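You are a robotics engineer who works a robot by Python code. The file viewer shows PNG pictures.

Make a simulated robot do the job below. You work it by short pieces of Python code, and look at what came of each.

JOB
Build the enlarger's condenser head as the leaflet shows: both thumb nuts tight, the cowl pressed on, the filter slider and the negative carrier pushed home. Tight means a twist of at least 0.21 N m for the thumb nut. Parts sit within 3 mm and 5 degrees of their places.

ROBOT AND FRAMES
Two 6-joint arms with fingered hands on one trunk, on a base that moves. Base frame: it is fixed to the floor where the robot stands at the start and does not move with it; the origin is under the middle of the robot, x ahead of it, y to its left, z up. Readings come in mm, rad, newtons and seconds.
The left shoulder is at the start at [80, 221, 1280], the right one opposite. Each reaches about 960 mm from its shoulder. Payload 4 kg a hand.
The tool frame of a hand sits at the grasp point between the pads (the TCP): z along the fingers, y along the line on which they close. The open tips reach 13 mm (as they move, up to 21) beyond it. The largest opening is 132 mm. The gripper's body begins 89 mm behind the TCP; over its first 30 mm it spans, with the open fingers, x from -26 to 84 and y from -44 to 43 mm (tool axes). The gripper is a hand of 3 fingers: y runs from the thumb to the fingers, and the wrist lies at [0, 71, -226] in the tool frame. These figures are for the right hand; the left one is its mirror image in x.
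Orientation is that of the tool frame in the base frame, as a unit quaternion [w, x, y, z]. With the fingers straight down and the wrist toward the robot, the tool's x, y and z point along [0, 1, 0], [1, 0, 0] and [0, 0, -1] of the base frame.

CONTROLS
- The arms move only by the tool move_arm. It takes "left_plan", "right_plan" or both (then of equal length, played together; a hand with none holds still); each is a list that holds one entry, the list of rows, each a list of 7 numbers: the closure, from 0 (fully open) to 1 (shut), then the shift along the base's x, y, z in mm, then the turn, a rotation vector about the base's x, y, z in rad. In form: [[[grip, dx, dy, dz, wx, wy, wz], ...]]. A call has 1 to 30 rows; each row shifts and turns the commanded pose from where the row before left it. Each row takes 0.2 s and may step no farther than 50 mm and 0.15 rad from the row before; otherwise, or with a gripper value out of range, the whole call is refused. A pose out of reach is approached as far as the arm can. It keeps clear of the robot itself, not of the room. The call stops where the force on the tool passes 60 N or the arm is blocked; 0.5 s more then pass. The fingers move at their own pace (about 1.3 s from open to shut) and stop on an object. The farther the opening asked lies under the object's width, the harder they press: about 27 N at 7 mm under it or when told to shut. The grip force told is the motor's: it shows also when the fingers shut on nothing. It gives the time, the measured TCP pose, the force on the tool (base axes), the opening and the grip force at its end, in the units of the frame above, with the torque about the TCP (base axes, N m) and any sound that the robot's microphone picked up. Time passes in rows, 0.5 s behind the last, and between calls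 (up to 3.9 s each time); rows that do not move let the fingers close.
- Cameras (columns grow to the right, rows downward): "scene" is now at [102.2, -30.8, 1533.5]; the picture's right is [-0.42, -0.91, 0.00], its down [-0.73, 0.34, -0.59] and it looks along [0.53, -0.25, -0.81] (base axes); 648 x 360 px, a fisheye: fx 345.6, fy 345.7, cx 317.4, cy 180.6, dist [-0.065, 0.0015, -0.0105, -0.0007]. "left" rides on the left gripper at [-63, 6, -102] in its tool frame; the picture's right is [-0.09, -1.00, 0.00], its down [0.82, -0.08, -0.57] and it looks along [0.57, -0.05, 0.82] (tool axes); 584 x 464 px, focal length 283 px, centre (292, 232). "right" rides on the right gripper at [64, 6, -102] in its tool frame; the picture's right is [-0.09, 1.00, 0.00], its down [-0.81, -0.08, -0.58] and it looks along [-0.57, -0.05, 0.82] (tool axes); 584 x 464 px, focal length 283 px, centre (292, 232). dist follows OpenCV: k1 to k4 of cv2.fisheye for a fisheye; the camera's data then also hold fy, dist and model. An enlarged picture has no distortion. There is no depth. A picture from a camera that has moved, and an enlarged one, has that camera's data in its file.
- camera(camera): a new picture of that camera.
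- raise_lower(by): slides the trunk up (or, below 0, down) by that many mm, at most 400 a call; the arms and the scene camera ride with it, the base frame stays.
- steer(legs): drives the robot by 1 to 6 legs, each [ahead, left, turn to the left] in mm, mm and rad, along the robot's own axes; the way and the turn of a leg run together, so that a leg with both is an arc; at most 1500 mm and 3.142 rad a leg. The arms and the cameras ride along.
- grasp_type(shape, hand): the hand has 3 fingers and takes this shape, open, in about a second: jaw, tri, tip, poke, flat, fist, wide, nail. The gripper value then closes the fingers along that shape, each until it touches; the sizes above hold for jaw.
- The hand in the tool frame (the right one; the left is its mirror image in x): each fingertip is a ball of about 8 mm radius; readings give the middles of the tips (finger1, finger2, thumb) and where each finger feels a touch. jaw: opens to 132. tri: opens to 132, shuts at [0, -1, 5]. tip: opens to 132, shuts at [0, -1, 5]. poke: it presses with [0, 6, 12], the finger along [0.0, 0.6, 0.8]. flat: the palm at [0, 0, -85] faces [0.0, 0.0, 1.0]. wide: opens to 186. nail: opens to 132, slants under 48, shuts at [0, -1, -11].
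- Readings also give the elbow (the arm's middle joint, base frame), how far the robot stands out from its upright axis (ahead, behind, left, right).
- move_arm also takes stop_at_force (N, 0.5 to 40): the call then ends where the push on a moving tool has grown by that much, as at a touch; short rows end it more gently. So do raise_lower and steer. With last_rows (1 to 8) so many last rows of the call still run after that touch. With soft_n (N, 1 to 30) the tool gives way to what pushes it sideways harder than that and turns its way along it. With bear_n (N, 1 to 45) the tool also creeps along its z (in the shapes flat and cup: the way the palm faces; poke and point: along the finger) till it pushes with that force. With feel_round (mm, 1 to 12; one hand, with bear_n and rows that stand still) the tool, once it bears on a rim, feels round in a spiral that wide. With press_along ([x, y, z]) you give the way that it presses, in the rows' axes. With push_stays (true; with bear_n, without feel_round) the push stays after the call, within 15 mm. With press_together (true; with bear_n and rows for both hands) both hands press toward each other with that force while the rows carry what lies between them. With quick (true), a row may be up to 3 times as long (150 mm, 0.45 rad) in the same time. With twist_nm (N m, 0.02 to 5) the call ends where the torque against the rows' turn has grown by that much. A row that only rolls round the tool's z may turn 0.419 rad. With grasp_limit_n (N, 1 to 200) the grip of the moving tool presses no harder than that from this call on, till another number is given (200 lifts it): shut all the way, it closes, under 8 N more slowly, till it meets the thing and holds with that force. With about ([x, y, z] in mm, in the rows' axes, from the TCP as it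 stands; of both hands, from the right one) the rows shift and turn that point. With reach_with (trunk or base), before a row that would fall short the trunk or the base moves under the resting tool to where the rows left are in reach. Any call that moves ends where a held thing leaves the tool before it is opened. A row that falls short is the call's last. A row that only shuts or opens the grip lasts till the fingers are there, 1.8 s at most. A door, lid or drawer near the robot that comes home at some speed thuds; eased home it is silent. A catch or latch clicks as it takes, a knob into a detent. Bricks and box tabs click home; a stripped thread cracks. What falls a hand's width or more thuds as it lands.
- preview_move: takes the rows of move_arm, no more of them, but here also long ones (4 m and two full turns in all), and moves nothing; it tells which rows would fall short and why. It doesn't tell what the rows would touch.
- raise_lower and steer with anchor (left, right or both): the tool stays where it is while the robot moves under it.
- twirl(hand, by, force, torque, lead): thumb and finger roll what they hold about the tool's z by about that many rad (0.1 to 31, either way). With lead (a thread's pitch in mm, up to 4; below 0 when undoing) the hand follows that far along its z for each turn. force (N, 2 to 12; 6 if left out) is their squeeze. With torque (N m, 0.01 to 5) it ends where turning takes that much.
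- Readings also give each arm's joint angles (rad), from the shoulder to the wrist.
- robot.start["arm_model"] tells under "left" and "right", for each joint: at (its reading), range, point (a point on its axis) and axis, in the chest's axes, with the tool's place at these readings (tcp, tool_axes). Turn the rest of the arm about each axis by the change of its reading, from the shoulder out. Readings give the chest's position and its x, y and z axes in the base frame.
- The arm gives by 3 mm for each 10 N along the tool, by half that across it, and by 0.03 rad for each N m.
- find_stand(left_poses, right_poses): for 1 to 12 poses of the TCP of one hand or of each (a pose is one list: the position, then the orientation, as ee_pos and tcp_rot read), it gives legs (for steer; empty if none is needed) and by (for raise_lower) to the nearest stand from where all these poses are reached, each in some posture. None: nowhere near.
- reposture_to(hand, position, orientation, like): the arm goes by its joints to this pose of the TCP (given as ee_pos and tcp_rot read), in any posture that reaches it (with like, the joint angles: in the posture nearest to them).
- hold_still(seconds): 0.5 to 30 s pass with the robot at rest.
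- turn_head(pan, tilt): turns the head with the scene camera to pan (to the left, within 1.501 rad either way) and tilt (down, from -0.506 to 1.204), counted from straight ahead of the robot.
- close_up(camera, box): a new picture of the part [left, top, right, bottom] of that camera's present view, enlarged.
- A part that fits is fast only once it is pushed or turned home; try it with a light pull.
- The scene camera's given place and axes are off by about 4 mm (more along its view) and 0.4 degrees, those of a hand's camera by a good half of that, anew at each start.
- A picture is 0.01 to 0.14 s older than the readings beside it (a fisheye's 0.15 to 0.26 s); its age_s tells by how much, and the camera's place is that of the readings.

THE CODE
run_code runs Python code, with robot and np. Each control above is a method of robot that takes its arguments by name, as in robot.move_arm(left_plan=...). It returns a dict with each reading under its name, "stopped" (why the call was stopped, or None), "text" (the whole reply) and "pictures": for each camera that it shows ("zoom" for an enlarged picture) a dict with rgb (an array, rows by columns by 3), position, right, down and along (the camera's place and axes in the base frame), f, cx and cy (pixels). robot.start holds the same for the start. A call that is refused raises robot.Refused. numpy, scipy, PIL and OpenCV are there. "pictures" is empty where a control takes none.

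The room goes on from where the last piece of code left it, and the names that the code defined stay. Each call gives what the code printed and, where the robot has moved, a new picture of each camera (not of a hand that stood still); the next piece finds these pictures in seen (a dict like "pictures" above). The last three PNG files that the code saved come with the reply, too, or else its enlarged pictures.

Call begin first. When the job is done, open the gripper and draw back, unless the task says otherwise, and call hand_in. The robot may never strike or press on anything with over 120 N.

Request:
begin()

```text
The code runs in /workdir/runs/start0.
time_s: 0.0
left_ee_pos: [688.7, 443.1, 749.5]
left_tcp_rot: [0.104, 0.685, 0.685, 0.225]
left_ft_force: [0.1, 0.2, -0.5]
left_ft_torque: [-0.01, 0.02, 0.0]
left_finger_gap: 132.1
left_grasp_force: 0.0
left_shape: jaw
left_fingertips: [[-11.8, 74.1, 5.4], [11.4, 73.9, 5.5], [0.1, -74.3, 4.2]]
left_joint angles: [0.311, 0.632, 0.0, 0.995, -0.22, -1.796, -0.283]
left_elbow: [318.6, 297.0, 1002.4]
right_ee_pos: [234.9, -247.3, 1335.9]
right_tcp_rot: [-0.001, 0.707, 0.707, 0.0]
right_ft_force: [2.6, -3.1, 1.5]
right_ft_torque: [-0.16, 0.1, 0.41]
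right_finger_gap: 132.0
right_grasp_force: 0.1
right_shape: jaw
right_fingertips: [[12.4, 74.0, 5.5], [-11.9, 73.7, 5.0], [-0.5, -74.0, 3.7]]
right_joint angles: [0.117, 1.403, 0.0, 2.314, 0.079, 1.873, -0.066]
right_elbow: [454.5, -263.2, 1254.0]
trunk travel left (down, up): [-533.0, 307.0]
robot x, y, heading: [-0.9, 0.7, -0.007]
stands out: [769.0, 290.0, 465.0, 320.0]
chest position: [4.4, 0.1, 1279.9]
chest axes: [[1.0, 0.0, -0.0032], [0.0, 1.0, -0.0003], [0.0032, 0.0003, 1.0]]
head pan, tilt: [-0.436, 0.937]
at 0 s; pictures: scene, right, left
```

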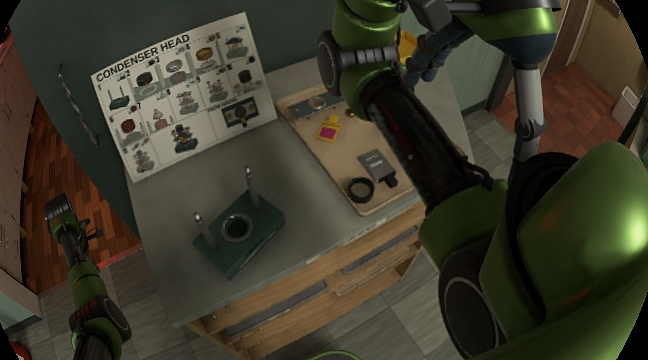

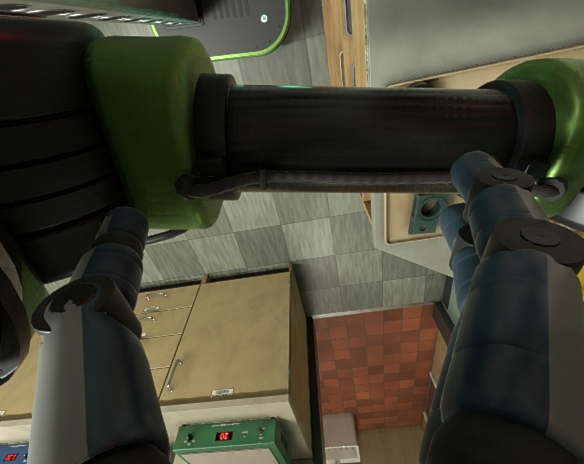

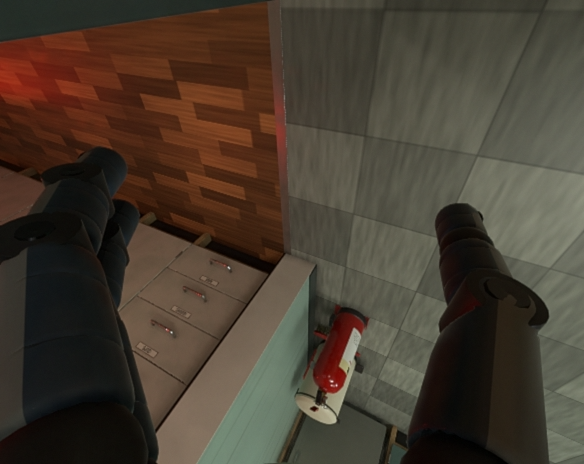

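```python
import json
print({k:(v if k not in('pictures','text') else None) for k,v in robot.start.items()})
from PIL import Image
r=robot.close_up(camera='scene',box=[85,5,285,185])
z=r['pictures']['zoom']; print({k:v for k,v in z.items() if k!='rgb'}, z['rgb'].shape)
Image.fromarray(z['rgb']).save('a.png')
```

```text
{'stopped': None, 'text': None, 'time_s': 0.0, 'left_ee_pos': [688.7, 443.1, 749.5], 'left_tcp_rot': [0.104, 0.685, 0.685, 0.225], 'left_ft_force': [0.1, 0.2, -0.5], 'left_ft_torque': [-0.01, 0.02, 0.0], 'left_finger_gap': 132.1, 'left_grasp_force': 0.0, 'left_shape': 'jaw', 'left_fingertips': [[-11.8, 74.1, 5.4], [11.4, 73.9, 5.5], [0.1, -74.3, 4.2]], 'left_joint angles': [0.311, 0.632, 0.0, 0.995, -0.22, -1.796, -0.283], 'left_elbow': [318.6, 297.0, 1002.4], 'right_ee_pos': [234.9, -247.3, 1335.9], 'right_tcp_rot': [-0.001, 0.707, 0.707, 0.0], 'right_ft_force': [2.6, -3.1, 1.5], 'right_ft_torque': [-0.16, 0.1, 0.41], 'right_finger_gap': 132.0, 'right_grasp_force': 0.1, 'right_shape': 'jaw', 'right_fingertips': [[12.4, 74.0, 5.5], [-11.9, 73.7, 5.0], [-0.5, -74.0, 3.7]], 'right_joint angles': [0.117, 1.403, 0.0, 2.314, 0.079, 1.873, -0.066], 'right_elbow': [454.5, -263.2, 1254.0], 'trunk travel left (down, up)': [-533.0, 307.0], 'robot x, y, heading': [-0.9, 0.7, -0.007], 'stands out': [769.0, 290.0, 465.0, 320.0], 'chest position': [4.4, 0.1, 1279.9], 'chest axes': [[1.0, 0.0, -0.0032], [0.0, 1.0, -0.0003], [0.0032, 0.0003, 1.0]], 'head pan, tilt': [-0.436, 0.937], 'pictures': None, 'arm_model': {'left': {'at': [0.31049, 0.63216, 0.0, 0.99554, -0.22044, -1.79647, -0.28344], 'range': [[-1.8675, 1.8675], [-1.15192, 2.16421], [0.0, 0.0], [0.03491, 2.56563], [-2.86234, 2.86234], [-2.00713, 2.00713], [-3.00197, 3.00197]], 'point': [[75.6, 220.4, 104.1], [75.9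, 220.4, 0.5], [139.5, 240.7, -90.1], [316.9, 297.5, -278.8], [423.1, 331.6, -310.1], [644.2, 402.5, -296.2], [628.6, 413.1, -363.6]], 'axis': [[-0.0032, -0.0003, 1.0], [0.3055, -0.9522, 0.0007], [0.0, 0.0, 0.0], [0.3055, -0.9522, 0.0007], [-0.9505, -0.305, -0.0601], [0.3107, -0.9253, -0.2177], [0.2232, -0.1516, 0.9629]], 'slides': [False, False, False, False, False, False, False], 'tcp': [684.0, 442.4, -525.8], 'tool_axes': [[-0.0399, 0.9856, 0.1644], [0.8896, -0.0399, 0.4551], [0.4551, 0.1644, -0.8751]]}, 'right': {'at': [0.11764, 1.40324, 0.0, 2.31361, 0.07889, 1.87326, -0.06685], 'range': [[-1.8675, 1.8675], [-1.15192, 2.16421], [0.0, 0.0], [0.03491, 2.56563], [-2.86234, 2.86234], [-2.00713, 2.00713], [-3.00197, 3.00197]], 'point': [[75.6, -221.3, 103.9], [75.9, -221.3, 0.3], [186.1, -234.3, -18.1], [449.4, -265.4, -23.6], [421.6, -262.2, 88.8], [295.3, -247.4, 283.5], [250.6, -247.4, 229.6]], 'axis': [[0.0032, 0.0003, -1.0], [-0.1173, -0.9931, -0.0007], [0.0, 0.0, 0.0], [-0.1173, -0.9931, -0.0007], [-0.5429, 0.0635, 0.8374], [-0.0513, -0.9978, 0.0424], [-0.6385, 0.0001, -0.7696]], 'slides': [False, False, False, False, False, False, False], 'tcp': [225.9, -247.3, 57.5], 'tool_axes': [[-0.0001, 1.0, 0.0002], [1.0, 0.0001, 0.0056], [0.0056, 0.0002, -1.0]]}}}
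{'position': array([ 102.2,  -30.8, 1533.5]), 'right': array([-0.4225, -0.9064,  0.0017]), 'down': array([-0.7319,  0.3401, -0.5904]), 'along': array([ 0.5346, -0.2507, -0.8071]), 'f': 722.3, 'cx': 715.9, 'cy': 588.6, 'age_s': 0.191} (648, 648, 3)
at 0 s; pictures: a.png
```

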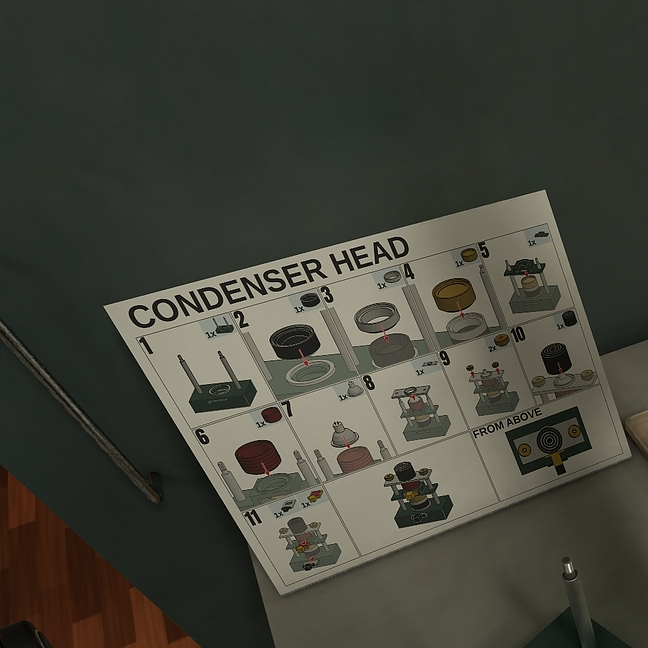

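```python
def zoom(cam,box,name):
    r=robot.close_up(camera=cam,box=[int(b) for b in box])
    z=r['pictures']['zoom']
    Image.fromarray(z['rgb']).save(name)
    return z
z=zoom('scene',[100,50,185,135],'a.png')
z=zoom('scene',[180,20,265,105],'b.png')
z=zoom('scene',[112,95,200,183],'c.png')
```

```text
at 0 s; pictures: a.png, b.png, c.png
```

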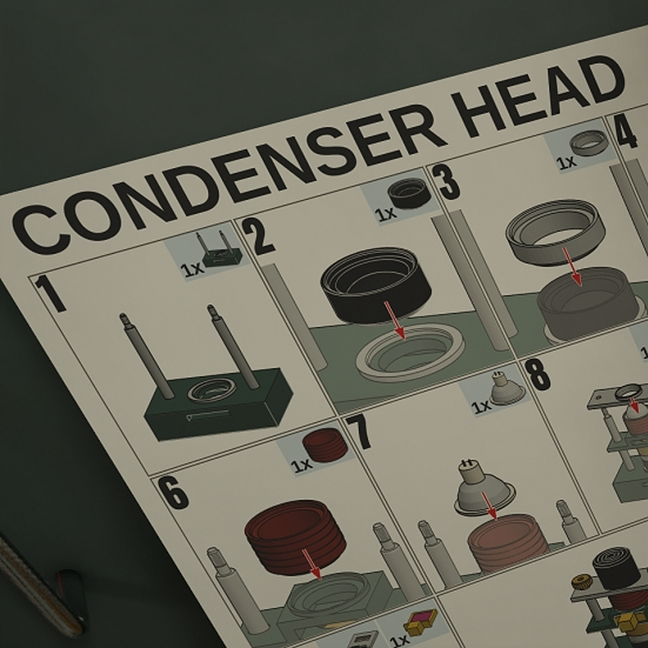

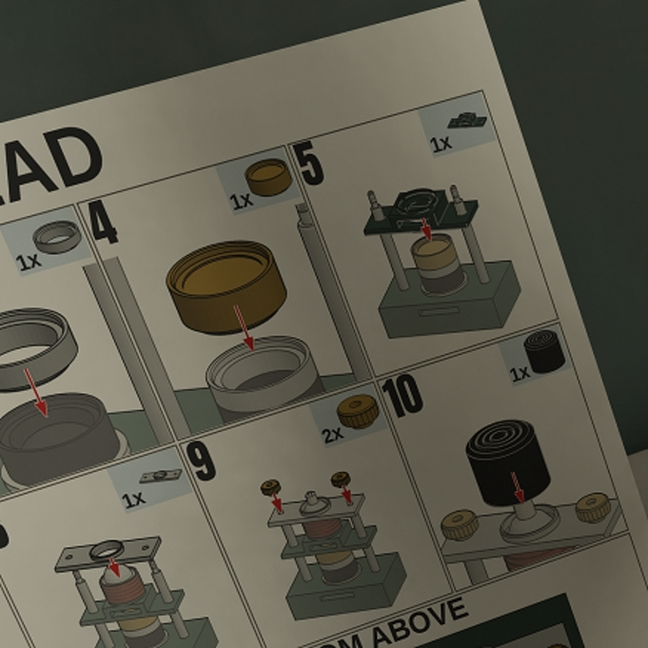

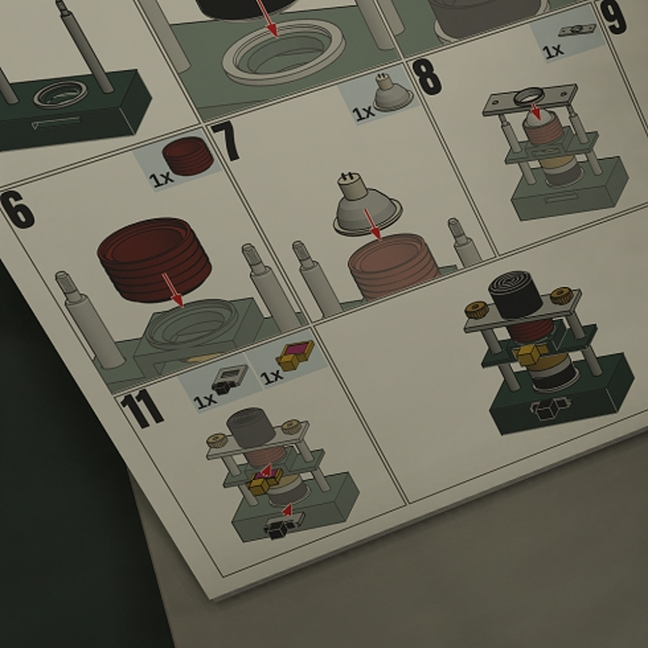

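```python
z=zoom('scene',[180,160,300,285],'a.png')
z=zoom('scene',[270,80,420,225],'b.png')
z=zoom('scene',[165,85,275,165],'c.png')
```

```text
at 0 s; pictures: a.png, b.png, c.png
```

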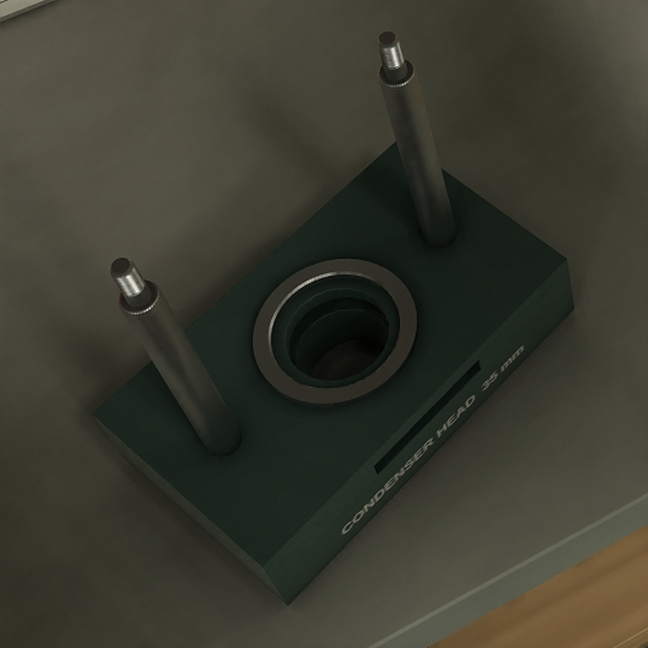

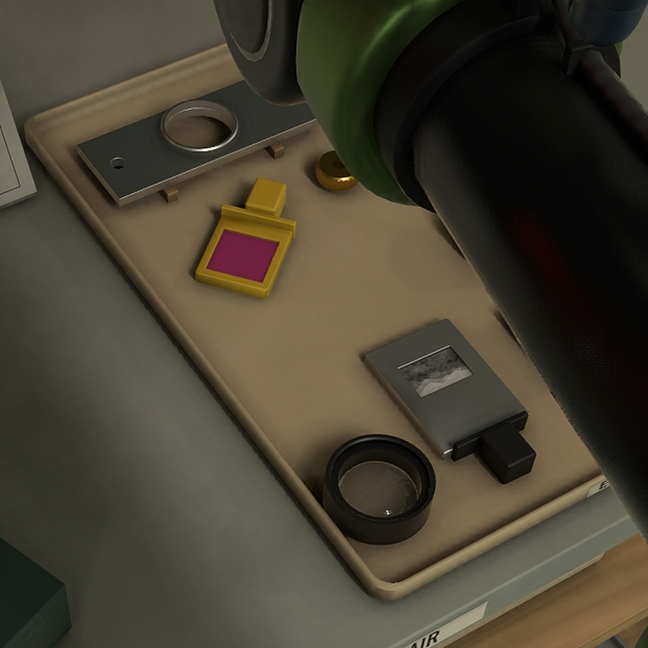

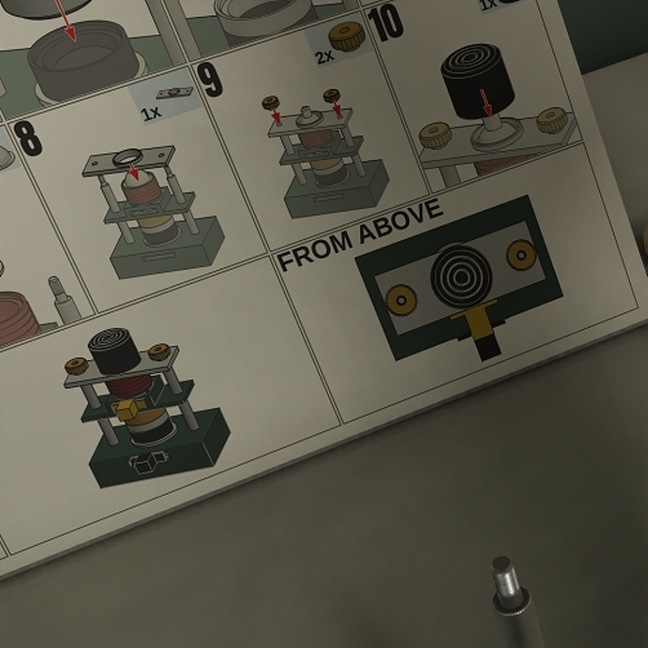

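```python
import cv2
from scipy.spatial.transform import Rotation as Rot
np.set_printoptions(precision=2,suppress=True,linewidth=160)
def q2R(q): return Rot.from_quat([q[1],q[2],q[3],q[0]]).as_matrix()
def R2q(R):
    q=Rot.from_matrix(R).as_quat(); return [float(q[3]),float(q[0]),float(q[1]),float(q[2])]
def ray(p,u,v):
    if 'dist' in p and p.get('model','').startswith('fish'):
        K=np.array([[p['f'],0,p['cx']],[0,p.get('fy',p['f']),p['cy']],[0,0,1.]])
        x,y=cv2.fisheye.undistortPoints(np.array([[[u,v]]],float),K,np.array(p['dist'],float))[0,0]
    else:
        x=(u-p['cx'])/p['f']; y=(v-p['cy'])/p['f']
    d=x*np.array(p['right'])+y*np.array(p['down'])+np.array(p['along'])
    return np.array(p['position'],float),d/np.linalg.norm(d)
def onz(p,u,v,z):
    o,d=ray(p,u,v); return o+d*(z-o[2])/d[2]
def proj(p,P):
    P=np.atleast_2d(np.array(P,float))-np.array(p['position'])
    c=np.stack([P@np.array(p['right']),P@np.array(p['down']),P@np.array(p['along'])],1)
    if 'dist' in p and p.get('model','').startswith('fish'):
        K=np.array([[p['f'],0,p['cx']],[0,p.get('fy',p['f']),p['cy']],[0,0,1.]])
        return cv2.fisheye.distortPoints((c[:,:2]/c[:,2:]).reshape(-1,1,2),K,np.array(p['dist'],float)).reshape(-1,2)
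    return c[:,:2]/c[:,2:]*p['f']+np.array([p['cx'],p['cy']])
def tri(obs):
    A=np.zeros((3,3));b=np.zeros(3);rs=[]
    for p,u,v in obs:
        o,d=ray(p,u,v);M=np.eye(3)-np.outer(d,d);A+=M;b+=M@o;rs.append((o,M))
    X=np.linalg.solve(A,b)
    return X,np.array([np.linalg.norm(M@(X-o)) for o,M in rs])
print({k:v for k,v in robot.start['pictures']['scene'].items() if k!='rgb'})
ims=[]
for pan,tilt in [(-1.1,0.7),(-0.4,0.5),(0.5,0.7)]:
    r=robot.turn_head(pan=pan,tilt=tilt)
    print(list(r['pictures'].keys()))
    p=r['pictures'].get('scene') or robot.camera(camera='scene')['pictures']['scene']
    ims.append(p['rgb'])
Image.fromarray(np.vstack(ims)).save('a.png')
print(r['text'])
```

```text
{'position': array([ 102.2,  -30.8, 1533.5]), 'right': array([-0.42, -0.91,  0.  ]), 'down': array([-0.73,  0.34, -0.59]), 'along': array([ 0.53, -0.25, -0.81]), 'f': 345.6, 'cx': 317.4, 'cy': 180.6, 'fy': 345.7, 'dist': array([-0.07,  0.  , -0.01, -0.  ]), 'model': 'fisheye', 'age_s': 0.191}
[]
[]
[]
time_s: 4.5
left_ee_pos: [688.4, 443.0, 749.4]
left_tcp_rot: [0.103, 0.685, 0.685, 0.224]
left_ft_force: [0.4, 0.3, -0.3]
left_ft_torque: [0.0, 0.02, 0.02]
left_finger_gap: 132.1
left_grasp_force: 0.1
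left_shape: jaw
left_fingertips: [[-11.8, 74.1, 5.4], [11.4, 73.9, 5.5], [0.1, -74.3, 4.2]]
left_joint angles: [0.311, 0.632, 0.0, 0.997, -0.22, -1.798, -0.283]
left_elbow: [318.6, 297.0, 1002.4]
right_ee_pos: [235.2, -247.3, 1335.6]
right_tcp_rot: [-0.001, 0.707, 0.707, -0.001]
right_ft_force: [0.9, 0.5, 0.7]
right_ft_torque: [0.01, 0.04, 0.02]
right_finger_gap: 132.0
right_grasp_force: 0.2
right_shape: jaw
right_fingertips: [[12.4, 74.0, 5.5], [-11.9, 73.7, 5.0], [-0.5, -74.0, 3.7]]
right_joint angles: [0.117, 1.401, 0.0, 2.314, 0.08, 1.874, -0.066]
right_elbow: [454.5, -263.2, 1254.0]
trunk travel left (down, up): [-533.0, 307.0]
robot x, y, heading: [-0.9, 0.7, -0.007]
stands out: [769.0, 290.0, 465.0, 320.0]
chest position: [4.4, 0.2, 1279.9]
chest axes: [[1.0, 0.0, -0.0032], [0.0, 1.0, -0.0004], [0.0032, 0.0004, 1.0]]
head pan, tilt: [0.499, 0.698]
at 5 s; pictures: scene, a.png
```

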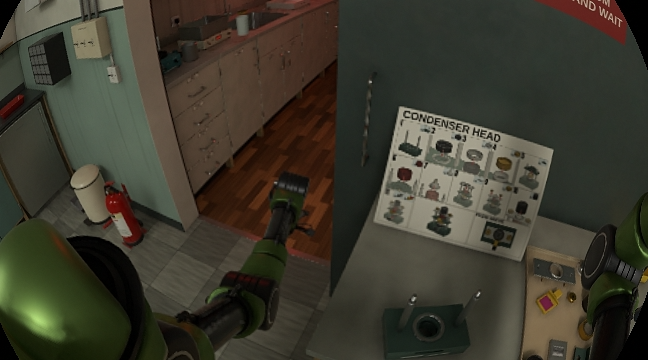

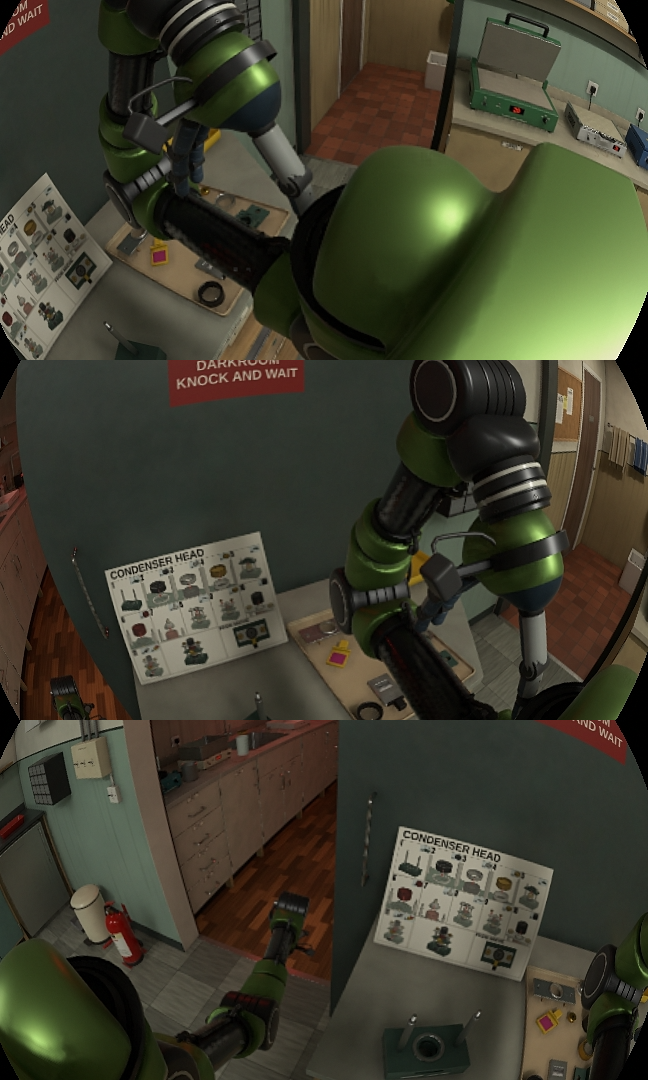

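```python
p0=robot.start['pictures']['scene']; p1=seen['scene']
print({k:v for k,v in p1.items() if k!='rgb'})
print(tri([(p0,197,214),(p1,413,296)]), tri([(p0,247,168),(p1,478,291)]))
for z in (750,850,950):
    print(z,[onz(p0,u,v,z) for u,v in [(229,279),(285,218),(360,190),(365,215),(278,100),(176,326)]])
r=robot.preview_move(right_plan=[[[0,200,-300,0,0,0,0]]]); print(r['text'])
```

```text
{'position': array([ 110.5,   41.8, 1552.6]), 'right': array([ 0.48, -0.88, -0.  ]), 'down': array([-0.57, -0.31, -0.76]), 'along': array([ 0.67,  0.37, -0.65]), 'f': 345.6, 'cx': 317.4, 'cy': 180.6, 'fy': 345.7, 'dist': array([-0.07,  0.  , -0.01, -0.  ]), 'model': 'fisheye', 'age_s': 0.199}
(array([ 453.93,   36.95, 1034.93]), array([1.48, 1.48])) (array([ 504.02,  -77.31, 1045.89]), array([0.98, 0.98]))
750 [array([442.21,  47.64, 750.  ]), array([ 546.87, -145.79,  750.  ]), array([ 542.15, -367.63,  750.  ]), array([ 465.82, -340.8 ,  750.  ]), array([ 995.94, -296.74,  750.  ]), array([371.1 , 218.82, 750.  ])]
850 [array([398.82,  37.63, 850.  ]), array([ 490.11, -131.11,  850.  ]), array([ 486.  , -324.64,  850.  ]), array([ 419.41, -301.23,  850.  ]), array([ 881.87, -262.79,  850.  ]), array([336.78, 186.96, 850.  ])]
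950 [array([355.42,  27.62, 950.  ]), array([ 433.36, -116.44,  950.  ]), array([ 429.85, -281.65,  950.  ]), array([ 373.  , -261.67,  950.  ]), array([ 767.8 , -228.85,  950.  ]), array([302.46, 155.1 , 950.  ])]
right hand would fall short: row 1 (row 1: joint 5 at its end (1 is at the shoulder); short by 308.0 mm and 0.0 rad; no clear posture reaches the last pose from here; it does with the base 212.0 mm ahead and -212.0 to the left; with reach_with the robot looks for a place from which the rows are in reach)
right fingertips at the last pose, as now bent (base frame): [[507.0, -535.0, 1332.0], [507.0, -559.0, 1332.0], [359.0, -547.0, 1332.0]]
at 5 s; pictures: scene
```

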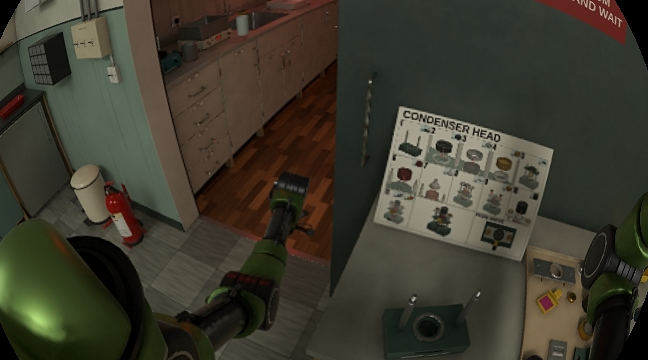

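```python
from scipy.optimize import least_squares
AM=robot.start['arm_model']
S={}
def upd(r):
    for k,v in r.items():
        if k not in('pictures','text'): S[k]=v
    return r
upd(robot.start); upd(robot.hold_still(seconds=0.5))
def fk_chest(hand,q):
    m=AM[hand]; R=np.eye(3); t=np.zeros(3); pts=[]
    for i in range(7):
        a=np.array(m['axis'][i]); p=np.array(m['point'][i])
        pts.append(R@p+t)
        if np.linalg.norm(a)<.5: continue
        a=a/np.linalg.norm(a)
        Ri=Rot.from_rotvec(a*(q[i]-m['at'][i])).as_matrix()
        t=t+R@(p-Ri@p); R=R@Ri
    return R@np.array(m['tcp'])+t, R@np.array(m['tool_axes']).T, np.array(pts)
def chest(): return np.array(S['chest position'],float), np.array(S['chest axes'],float).T
def fk(hand,q,ch=None):
    c,Rc=ch or chest(); p,R,pts=fk_chest(hand,q); return c+Rc@p,Rc@R,c+pts@Rc.T
IDX=[0,1,3,4,5,6]
def ik(hand,P,R,q0=None,ch=None,n=25):
    rg=np.array(AM[hand]['range'])[IDX]; out=[]
    def res(x):
        q=np.zeros(7);q[IDX]=x;p,Rr,_=fk(hand,q,ch)
        return np.r_[(p-P)/200,Rot.from_matrix(Rr@R.T).as_rotvec()]
    rng=np.random.default_rng(0)
    starts=[np.clip(np.array(q0)[IDX],rg[:,0]+1e-3,rg[:,1]-1e-3)] if q0 is not None else [rng.uniform(rg[:,0],rg[:,1]) for _ in range(n)]
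    for x0 in starts:
        s=least_squares(res,x0,bounds=(rg[:,0],rg[:,1]),max_nfev=60)
        if s.cost<1e-6 and not any(np.abs(s.x-o[IDX]).max()<.05 for o in out):
            q=np.zeros(7);q[IDX]=s.x;out.append(q)
    return out
def margin(hand,q):
    rg=np.array(AM[hand]['range'])[IDX];x=np.array(q)[IDX]
    return np.minimum(x-rg[:,0],rg[:,1]-x).min()
def Rdown(yaw,):
    # tool y points along base direction yaw (deg); z down
    a=np.radians(yaw); y=np.array([np.cos(a),np.sin(a),0]); z=np.array([0,0,-1.]); return np.stack([np.cross(y,z),y,z],1)
print(fk('right',S['right_joint angles'])[:2], S['right_ee_pos'])
for P in ([480,-20,950],[480,-20,1080],[550,-400,900],[550,-450,1100]):
  for yaw in (180,135,90,-135,-90):
    print(P,yaw,[ (q,round(margin('right',q),2)) for q in ik('right',np.array(P),Rdown(yaw),n=8)])
```

```text
(array([ 230.75, -247.28, 1336.3 ]), array([[-0.,  1.,  0.],
       [ 1.,  0., -0.],
       [-0.,  0., -1.]])) [235.2, -247.3, 1335.6]
[480, -20, 950] 180 [(array([-0.55,  0.29,  0.  ,  2.18,  2.79,  1.83,  0.34]), np.float64(0.08))]
[480, -20, 950] 135 []
[480, -20, 950] 90 []
[480, -20, 950] -135 [(array([-0.41,  0.28,  0.  ,  2.2 ,  0.25, -1.81,  2.91]), np.float64(0.1))]
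[480, -20, 950] -90 []
[480, -20, 1080] 180 []
[480, -20, 1080] 135 []
[480, -20, 1080] 90 []
[480, -20, 1080] -135 []
[480, -20, 1080] -90 []
[550, -400, 900] 180 [(array([ 0.42,  0.31,  0.  ,  1.96,  0.27, -1.61,  2.82]), np.float64(0.18))]
[550, -400, 900] 135 [(array([ 0.3 ,  0.32,  0.  ,  1.95, -0.31, -1.63, -2.77]), np.float64(0.23)), (array([0.3 , 0.32, 0.  , 1.95, 2.84, 1.63, 0.37]), np.float64(0.03))]
[550, -400, 900] 90 [(array([ 0.23,  0.41,  0.  ,  1.8 , -0.73, -1.92, -2.16]), np.float64(0.09)), (array([0.23, 0.41, 0.  , 1.8 , 2.41, 1.92, 0.98]), np.float64(0.09))]
[550, -400, 900] -135 [(array([ 0.5 ,  0.4 ,  0.  ,  1.81, -2.43,  1.89, -0.94]), np.float64(0.11)), (array([ 0.5 ,  0.4 ,  0.  ,  1.81,  0.71, -1.89,  2.2 ]), np.float64(0.11))]
[550, -400, 900] -90 []
[550, -450, 1100] 180 []
[550, -450, 1100] 135 []
[550, -450, 1100] 90 []
[550, -450, 1100] -135 []
[550, -450, 1100] -90 []
at 5 s; pictures: scene
```

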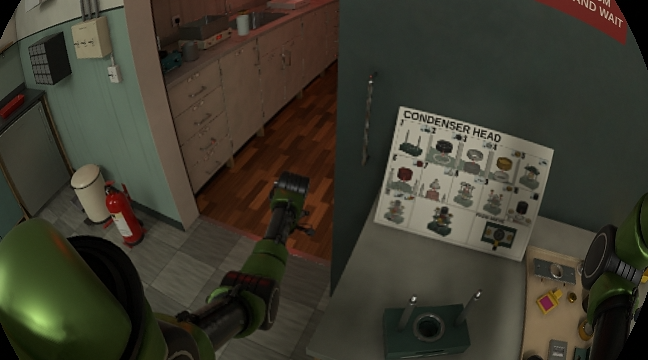

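```python
c,Rc=chest()
def best(hand,P,R,ch=None,n=8):
    s=ik(hand,np.array(P,float),R,ch=ch,n=n)
    s=sorted(s,key=lambda q:-margin(hand,q))
    return s
for dz in (290,):
  ch=(c+np.array([0,0,dz]),Rc)
  for hand,P in (('right',[480,-20,950]),('right',[480,-20,1100]),('right',[550,-400,900]),('right',[750,-350,900]),('right',[550,-450,1100]),('left',[480,-20,950]),('left',[480,-20,1100])):
    print(hand,P)
    for yaw in (0,45,90,135,180,-135,-90,-45):
        s=best(hand,P,Rdown(yaw),ch,6)
        print('   ',yaw,[(str(q),round(float(margin(hand,q)),2)) for q in s])
```

```text
right [480, -20, 950]
    0 []
    45 []
    90 [('[-0.6   0.29  0.    1.26 -0.6  -1.92 -1.08]', 0.08), ('[-0.6   0.29  0.    1.26  2.54  1.92  2.06]', 0.08)]
    135 [('[-0.62  0.13  0.    1.47 -0.69 -1.49 -1.71]', 0.52), ('[-0.62  0.13  0.    1.47  2.45  1.49  1.43]', 0.41)]
    180 [('[-0.55  0.01  0.    1.61  2.74  1.04  0.65]', 0.12)]
    -135 [('[-0.41 -0.    0.    1.63  0.29 -0.98  2.68]', 0.32), ('[-0.41 -0.    0.    1.63 -2.85  0.98 -0.46]', 0.01)]
    -90 [('[-0.32  0.11  0.    1.5   0.67 -1.4   1.84]', 0.61), ('[-0.32  0.11  0.    1.5  -2.47  1.4  -1.3 ]', 0.39)]
    -45 [('[-0.32  0.26  0.    1.3   0.64 -1.85  1.2 ]', 0.16)]
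right [480, -20, 1100]
    0 []
    45 []
    90 []
    135 [('[-0.62  0.19  0.    1.84 -0.71 -1.82 -1.99]', 0.19), ('[-0.62  0.19  0.    1.84  2.43  1.82  1.15]', 0.19)]
    180 [('[-0.55  0.07  0.    1.98  2.8   1.45  0.48]', 0.07)]
    -135 []
    -90 [('[-0.32  0.16  0.    1.87  0.67 -1.74  2.1 ]', 0.27), ('[-0.32  0.16  0.    1.88 -2.47  1.74 -1.04]', 0.27)]
    -45 []
right [550, -400, 900]
    0 []
    45 [('[0.24 0.52 0.   0.74 2.56 1.66 2.18]', 0.31)]
    90 [('[ 0.23  0.32  0.    1.07 -0.71 -1.28 -1.62]', 0.72), ('[0.23 0.32 0.   1.07 2.43 1.29 1.52]', 0.43)]
    135 [('[ 0.3   0.18  0.    1.26 -0.41 -0.85 -2.47]', 0.53), ('[0.3  0.18 0.   1.26 2.73 0.85 0.67]', 0.14)]
    180 [('[ 0.42  0.18  0.    1.27 -2.77  0.82 -0.59]', 0.09)]
    -135 [('[ 0.5   0.3   0.    1.09 -2.43  1.25 -1.47]', 0.43)]
    -90 [('[ 0.49  0.51  0.    0.77 -2.54  1.64 -2.13]', 0.33)]
    -45 [('[ 0.41  0.81  0.    0.21  0.24 -1.68  0.31]', 0.18)]
right [750, -350, 900]
    0 []
    45 []
    90 []
    135 []
    180 []
    -135 []
    -90 []
    -45 []
right [550, -450, 1100]
    0 []
    45 []
    90 [('[ 0.33  0.35  0.    1.61 -0.66 -1.67 -2.06]', 0.34), ('[0.32 0.35 0.   1.61 2.48 1.67 1.08]', 0.34)]
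    135 [('[ 0.4   0.25  0.    1.75 -0.25 -1.35 -2.79]', 0.21)]
    180 [('[ 0.52  0.26  0.    1.74 -2.81  1.38 -0.48]', 0.05)]
    -135 [('[ 0.59  0.37  0.    1.58 -2.45  1.74 -1.18]', 0.27)]
    -90 []
    -45 []
left [480, -20, 950]
    0 []
    45 [('[-0.4   0.3   0.    1.24  0.66 -1.79  1.25]', 0.22)]
    90 [('[-0.4   0.14  0.    1.45  0.65 -1.34  1.9 ]', 0.67), ('[-0.4   0.14  0.    1.45 -2.49  1.34 -1.24]', 0.37)]
    135 [('[-0.5   0.05  0.    1.57  0.22 -0.95  2.79]', 0.21)]
    180 [('[-0.63  0.07  0.    1.54  2.69  1.06  0.74]', 0.17)]
    -135 [('[-0.69  0.2   0.    1.38 -0.7  -1.52 -1.65]', 0.49), ('[-0.69  0.2   0.    1.38  2.45  1.52  1.49]', 0.42)]
    -90 [('[-0.66  0.36  0.    1.16  2.57  1.93  2.14]', 0.08), ('[-0.66  0.36  0.    1.16 -0.57 -1.93 -1.  ]', 0.08)]
    -45 []
left [480, -20, 1100]
    0 []
    45 []
    90 [('[-0.4   0.2   0.    1.83 -2.5   1.68 -0.98]', 0.33), ('[-0.4   0.2   0.    1.83  0.64 -1.68  2.16]', 0.33)]
    135 [('[-0.5   0.11  0.    1.95  0.19 -1.38  2.88]', 0.12)]
    180 [('[-0.63  0.13  0.    1.92  2.75  1.46  0.56]', 0.11)]
    -135 [('[-0.69  0.25  0.    1.76  2.41  1.84  1.22]', 0.16), ('[-0.69  0.25  0.    1.76 -0.73 -1.84 -1.93]', 0.16)]
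    -90 []
    -45 []
at 5 s; pictures: none, as the robot has not moved
```

```python
print(tri([(p0,62,68),(p1,372,73)]), tri([(p0,98,142),(p1,365,165)]))
print('leaflet',tri([(p0,91,76),(p1,400,107)]), tri([(p0,134,182),(p1,374,222)]), tri([(p0,277,119),(p1,522,260)]),tri([(p0,245,12),(p1,553,150)]))
r=upd(robot.raise_lower(by=250)); print(r['text'])
upd(robot.turn_head(pan=-0.4,tilt=1.05))
```

```text
(array([1193.4 ,  415.49, 1090.43]), array([3.97, 3.97])) (array([924.1 , 315.73, 905.23]), array([3.71, 3.71]))
leaflet (array([ 895.1 ,  227.12, 1144.57]), array([0.01, 0.01])) (array([737.7 , 209.4 , 874.71]), array([1.8, 1.8])) (array([ 736.32, -211.41,  919.8 ]), array([3.55, 3.55])) (array([ 927.88, -208.42, 1150.87]), array([0.02, 0.02]))
time_s: 8.5
left_ee_pos: [688.0, 441.6, 997.7]
left_tcp_rot: [0.104, 0.685, 0.685, 0.224]
left_ft_force: [-0.6, -0.9, -0.7]
left_ft_torque: [0.02, 0.01, 0.01]
left_finger_gap: 132.1
left_grasp_force: 0.0
left_shape: jaw
left_fingertips: [[-11.8, 74.1, 5.4], [11.4, 73.9, 5.5], [0.1, -74.3, 4.2]]
left_joint angles: [0.311, 0.632, 0.0, 0.998, -0.22, -1.801, -0.284]
left_elbow: [323.7, 299.1, 1248.4]
right_ee_pos: [233.8, -246.8, 1585.3]
right_tcp_rot: [-0.001, 0.707, 0.707, -0.001]
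right_ft_force: [0.6, -0.2, -0.4]
right_ft_torque: [-0.01, -0.01, 0.04]
right_finger_gap: 131.9
right_grasp_force: 0.0
right_shape: jaw
right_fingertips: [[12.4, 74.0, 5.5], [-11.9, 73.7, 5.0], [-0.5, -74.0, 3.7]]
right_joint angles: [0.12, 1.405, 0.0, 2.313, 0.082, 1.871, -0.068]
right_elbow: [455.1, -268.6, 1503.8]
trunk travel left (down, up): [-783.0, 57.0]
robot x, y, heading: [-0.9, 0.7, -0.007]
stands out: [769.0, 290.0, 465.0, 321.0]
chest position: [3.8, 0.6, 1528.7]
chest axes: [[1.0, 0.0, -0.0029], [0.0, 1.0, -0.0003], [0.0029, 0.0003, 1.0]]
head pan, tilt: [0.499, 0.698]
at 10 s; pictures: scene, right, left
```

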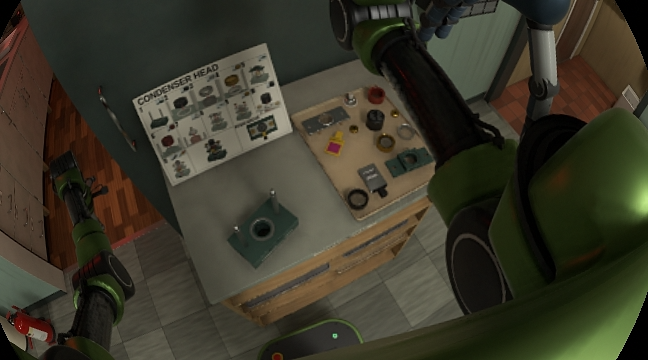

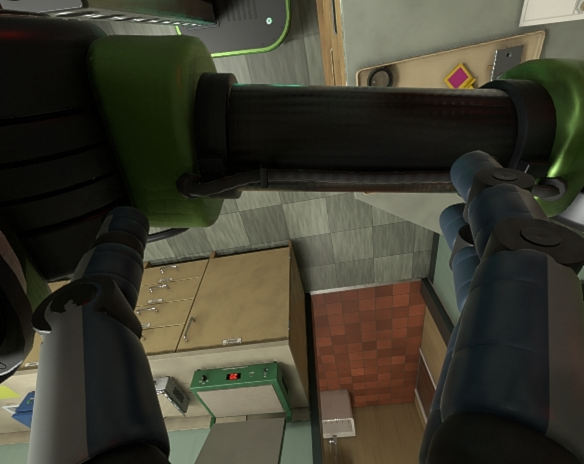

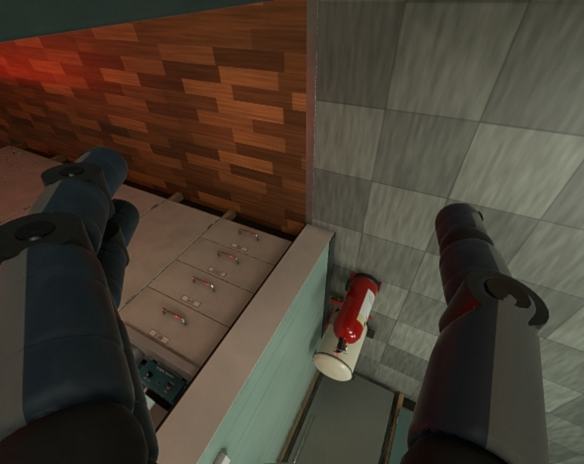

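```python
p2=seen['scene']
zt=zoom('scene',[290,80,440,225],'a.png')
zt1=zoom('scene',[335,80,420,165],'b.png')
zt2=zoom('scene',[345,135,435,220],'c.png')
print(tri([(p0,229,279),(p2,254,268)]),tri([(p0,285,218),(p2,298,225)]),tri([(p0,176,326),(p2,212,304)]),tri([(p0,134,182),(p2,172,186)]))
print(tri([(p0,197,214),(p1,413,296),(p2,236,227)]), tri([(p0,247,168),(p1,478,291),(p2,273,191)]))
```

```text
(array([377.44,  34.52, 898.22]), array([1.78, 1.78])) (array([ 411.3 , -109.43,  989.39]), array([1.26, 1.26])) (array([333.3 , 186.27, 856.3 ]), array([1.86, 1.86])) (array([709.62, 199.44, 905.58]), array([1.54, 1.54]))
(array([ 430.75,   33.88, 1066.97]), array([2.47, 3.77, 2.96])) (array([ 482.77,  -74.47, 1070.71]), array([1.65, 3.49, 3.49]))
at 10 s; pictures: a.png, b.png, c.png
```

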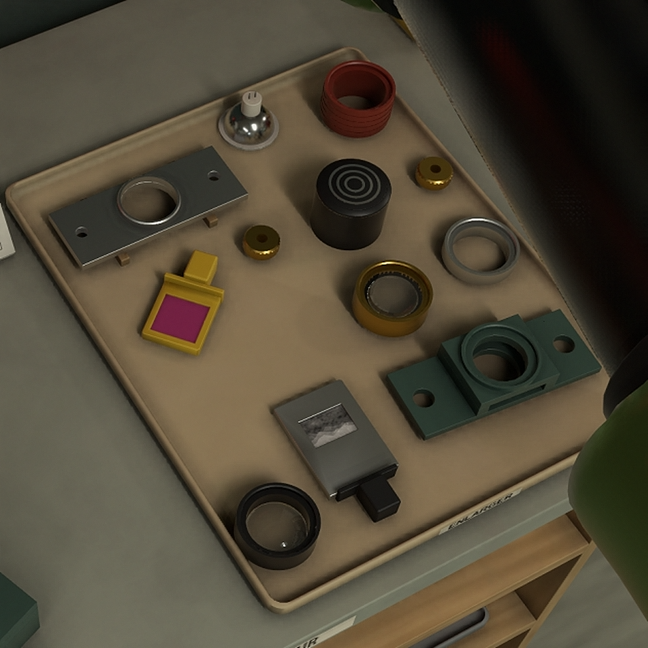

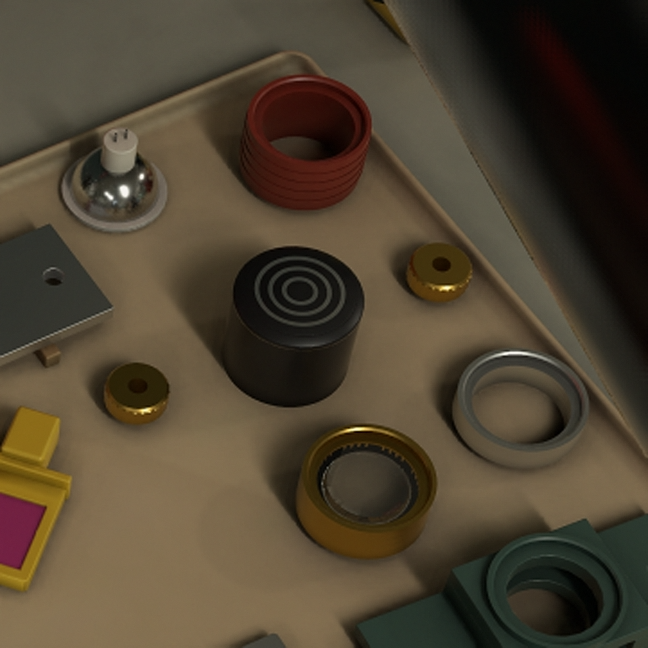

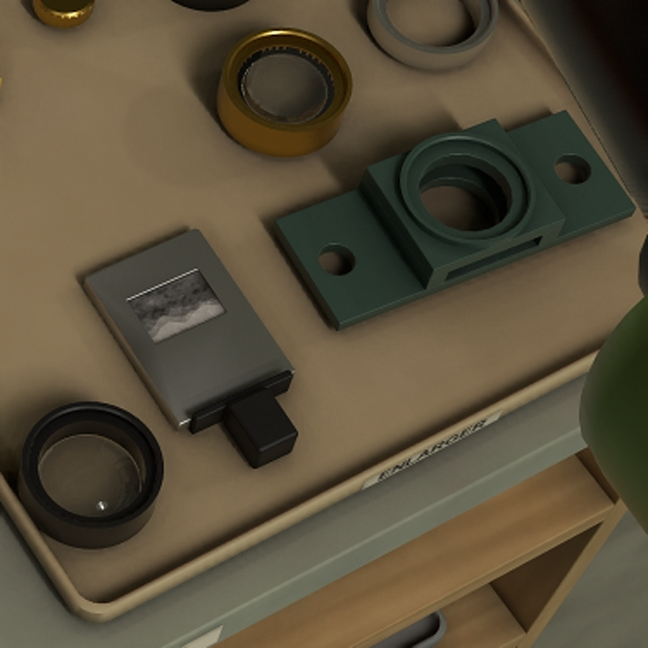

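```python
def pose(h): return np.array(S[h+'_ee_pos'],float), q2R(S[h+'_tcp_rot'])
def yaw_of(R): return np.degrees(np.arctan2(R[1,1],R[0,1]))
G={'left':0.,'right':0.}
def brief(r,hs=('right',)):
    s='t=%.1f stopped=%s'%(r['time_s'],r.get('stopped'))
    for h in hs:
        P,R=pose(h)
        s+='\n %s P=%s yaw=%.1f zax=%s F=%s T=%s gap=%.1f gf=%.1f q=%s'%(h,P,yaw_of(R),np.round(R[:,2],3).tolist(),S[h+'_ft_force'],S[h+'_ft_torque'],S[h+'_finger_gap'],S[h+'_grasp_force'],S[h+'_joint angles'])
    known=('time_s','left_','right_','trunk','robot x','stands','chest','head')
    for l in r['text'].split('\n'):
        if (not l.startswith(known)) or 'touch' in l: s+='\n  | '+l
    print(s)
def rows_to(h,P=None,R=None,g=None,step=40,astep=0.14,n=None):
    P0,R0=pose(h)
    d=np.zeros(3) if P is None else np.array(P,float)-P0
    w=np.zeros(3) if R is None else Rot.from_matrix(R@R0.T).as_rotvec()
    n=n or int(max(1,np.ceil(np.linalg.norm(d)/step),np.ceil(np.linalg.norm(w)/astep)))
    g=G[h] if g is None else g
    return [[float(g)]+(d/n).tolist()+(w/n).tolist() for _ in range(n)]
def do(h,rows,quiet=False,**kw):
    r=upd(robot.move_arm(**{h+'_plan':[rows]},**kw)); G[h]=rows[-1][0]
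    if not quiet or r.get('stopped'): brief(r,(h,))
    return r
def check_path(h,P=None,R=None,n=8):
    P0,R0=pose(h); P=P0 if P is None else np.array(P,float); R=R0 if R is None else R
    w=Rot.from_matrix(R@R0.T).as_rotvec(); q=S[h+'_joint angles']; m=9
    for t in np.linspace(0,1,n+1)[1:]:
        s=ik(h,P0+t*(P-P0),Rot.from_rotvec(w*t).as_matrix()@R0,q0=q)
        if not s: return False,t,q
        q=s[0]; m=min(m,margin(h,q))
    return True,m,q
def go(h,P=None,R=None,g=None,step=40,astep=0.14,quiet=False,chk=True,**kw):
    if chk:
        ok,m,q=check_path(h,P,R)
        if not ok: raise RuntimeError('path fails at %.2f %s'%(m,q))
    rows=rows_to(h,P,R,g,step,astep)
    while rows:
        r=do(h,rows[:30],quiet=quiet or len(rows)>30,**kw); rows=rows[30:]
        if r.get('stopped'): break
    return r
def pic(cam):
    return robot.camera(camera=cam)['pictures'][cam]
for P in ([480,-400,1200],[450,-400,1150],[500,-450,1150]):
  for yaw in (90,110,135,-90,-110):
    print(P,yaw,[(str(q),round(float(margin('right',q)),2)) for q in best('right',P,Rdown(yaw))])
```

```text
[480, -400, 1200] 90 []
[480, -400, 1200] 110 [('[ 0.29  0.3   0.    2.17 -0.59 -1.94 -2.58]', 0.07), ('[0.29 0.3  0.   2.17 2.56 1.94 0.56]', 0.07)]
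[480, -400, 1200] 135 [('[ 0.35  0.27  0.    2.23 -0.28 -1.83 -2.88]', 0.13), ('[0.35 0.27 0.   2.23 2.86 1.83 0.27]', 0.0)]
[480, -400, 1200] -90 []
[480, -400, 1200] -110 []
[450, -400, 1150] 90 [('[ 0.28  0.2   0.    2.14 -0.74 -1.98 -2.28]', 0.03), ('[0.28 0.2  0.   2.14 2.4  1.98 0.86]', 0.03)]
[450, -400, 1150] 110 [('[ 0.31  0.15  0.    2.2  -0.55 -1.83 -2.52]', 0.18), ('[0.31 0.15 0.   2.2  2.59 1.83 0.62]', 0.18)]
[450, -400, 1150] 135 [('[ 0.38  0.1   0.    2.26 -0.26 -1.7  -2.86]', 0.14)]
[450, -400, 1150] -90 []
[450, -400, 1150] -110 []
[500, -450, 1150] 90 [('[ 0.36  0.34  0.    1.93 -0.69 -1.89 -2.28]', 0.12), ('[0.36 0.34 0.   1.93 2.46 1.89 0.86]', 0.12)]
[500, -450, 1150] 110 [('[ 0.39  0.29  0.    2.   -0.5  -1.75 -2.54]', 0.26), ('[0.39 0.29 0.   2.   2.64 1.75 0.6 ]', 0.22)]
[500, -450, 1150] 135 [('[ 0.45  0.25  0.    2.05 -0.21 -1.63 -2.9 ]', 0.11)]
[500, -450, 1150] -90 []
[500, -450, 1150] -110 []
at 10 s; pictures: none, as the robot has not moved
```

```python
upd(robot.raise_lower(by=50))
P=[480,-420,1190];R=Rdown(110)
s=best('right',P,R);print(s)
q=[q for q in s if q[5]<0][0]
try:
    r=upd(robot.reposture_to(hand='right',position=P,orientation=R2q(R),like=q.tolist())); brief(r)
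except robot.Refused as e: print('refused',e)
```

```text
[array([ 0.34,  0.2 ,  0.  ,  2.08, -0.53, -1.76, -2.5 ]), array([0.34, 0.2 , 0.  , 2.08, 2.61, 1.76, 0.64])]
t=18.8 stopped=None
 right P=[ 480.  -419.7 1190. ] yaw=109.8 zax=[0.003, 0.005, -1.0] F=[0.5, -0.1, -0.4] T=[-0.04, -0.02, 0.01] gap=132.0 gf=0.0 q=[0.346, 0.204, 0.0, 2.087, -0.524, -1.768, -2.506]
at 19 s; pictures: scene, right, left
```

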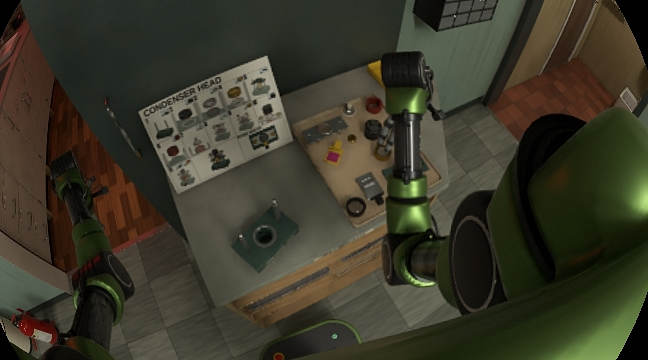

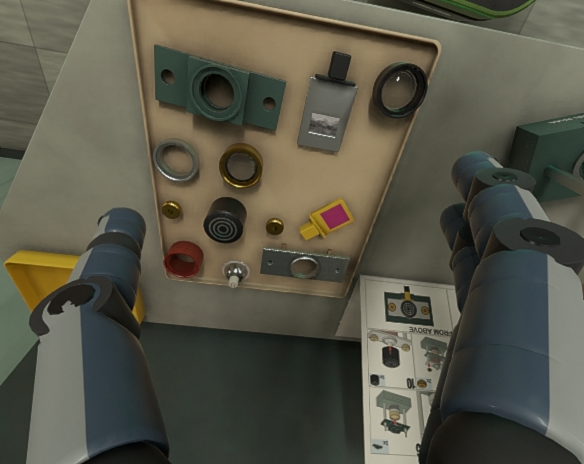

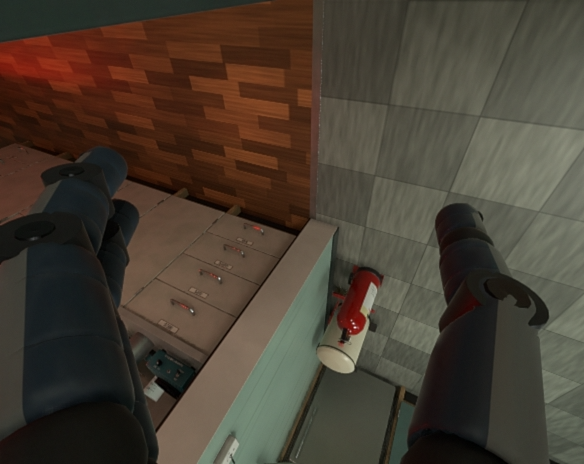

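```python
V={}
V['A1']=zoom('right',[140,20,300,180],'a.png')
V['A2']=zoom('right',[280,20,440,180],'b.png')
V['A3']=zoom('right',[150,130,360,300],'c.png')
for k in V: print(k,V[k]['rgb'].shape,{a:b for a,b in V[k].items() if a!='rgb'})
print({a:b for a,b in seen['right'].items() if a!='rgb'})
```

```text
A1 (464, 584, 3) {'position': array([ 418.2, -437.5, 1291.9]), 'right': array([-0.25,  0.97,  0.  ]), 'down': array([0.79, 0.2 , 0.58]), 'along': array([ 0.56,  0.15, -0.82]), 'f': 820.4, 'cx': 500.8, 'cy': 614.8, 'age_s': 0.097}
A2 (464, 584, 3) {'position': array([ 418.2, -437.5, 1291.9]), 'right': array([-0.25,  0.97,  0.  ]), 'down': array([0.79, 0.2 , 0.58]), 'along': array([ 0.56,  0.15, -0.82]), 'f': 820.4, 'cx': 94.8, 'cy': 614.8, 'age_s': 0.097}
A3 (464, 584, 3) {'position': array([ 418.2, -437.5, 1291.9]), 'right': array([-0.25,  0.97,  0.  ]), 'down': array([0.79, 0.2 , 0.58]), 'along': array([ 0.56,  0.15, -0.82]), 'f': 772.2, 'cx': 393.0, 'cy': 278.4, 'age_s': 0.097}
{'position': array([ 418.2, -437.5, 1291.9]), 'right': array([-0.25,  0.97,  0.  ]), 'down': array([0.79, 0.2 , 0.58]), 'along': array([ 0.56,  0.15, -0.82]), 'f': 282.9, 'cx': 292.0, 'cy': 232.0, 'age_s': 0.097}
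at 19 s; pictures: a.png, b.png, c.png
```

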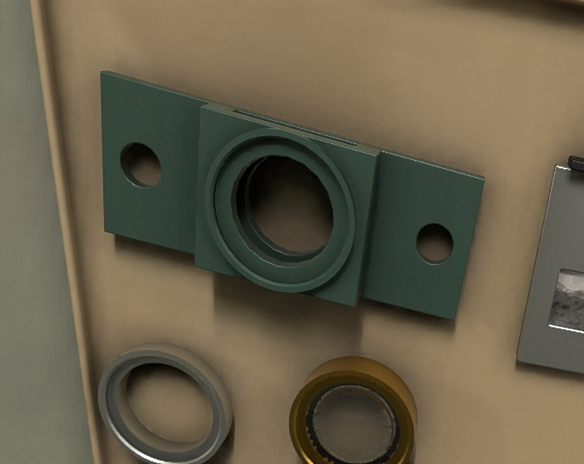

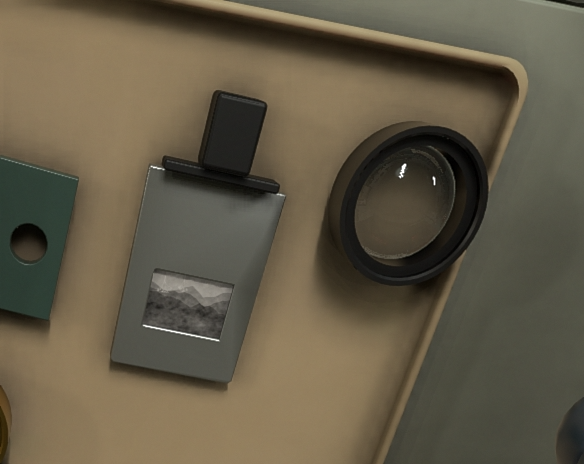

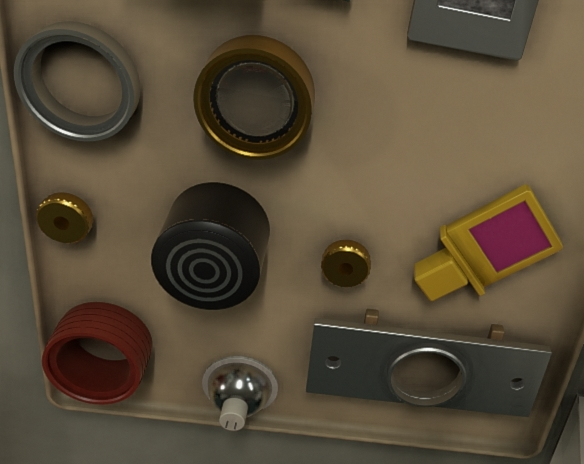

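```python
V['A0']=seen['right']
r=go('right',[580,-330,1080],Rdown(125))
V['B0']=pic('right')
```

```text
t=20.3 stopped=None
 right P=[ 580.4 -329.5 1078.9] yaw=125.2 zax=[-0.003, -0.011, -1.0] F=[0.8, -0.6, -0.8] T=[0.01, -0.04, 0.01] gap=132.0 gf=0.1 q=[0.108, 0.237, 0.0, 1.686, -0.517, -1.433, -2.353]
  | right joints allow a turn about the tool's z of: [1.047, -0.524]
at 20 s; pictures: scene, right
```

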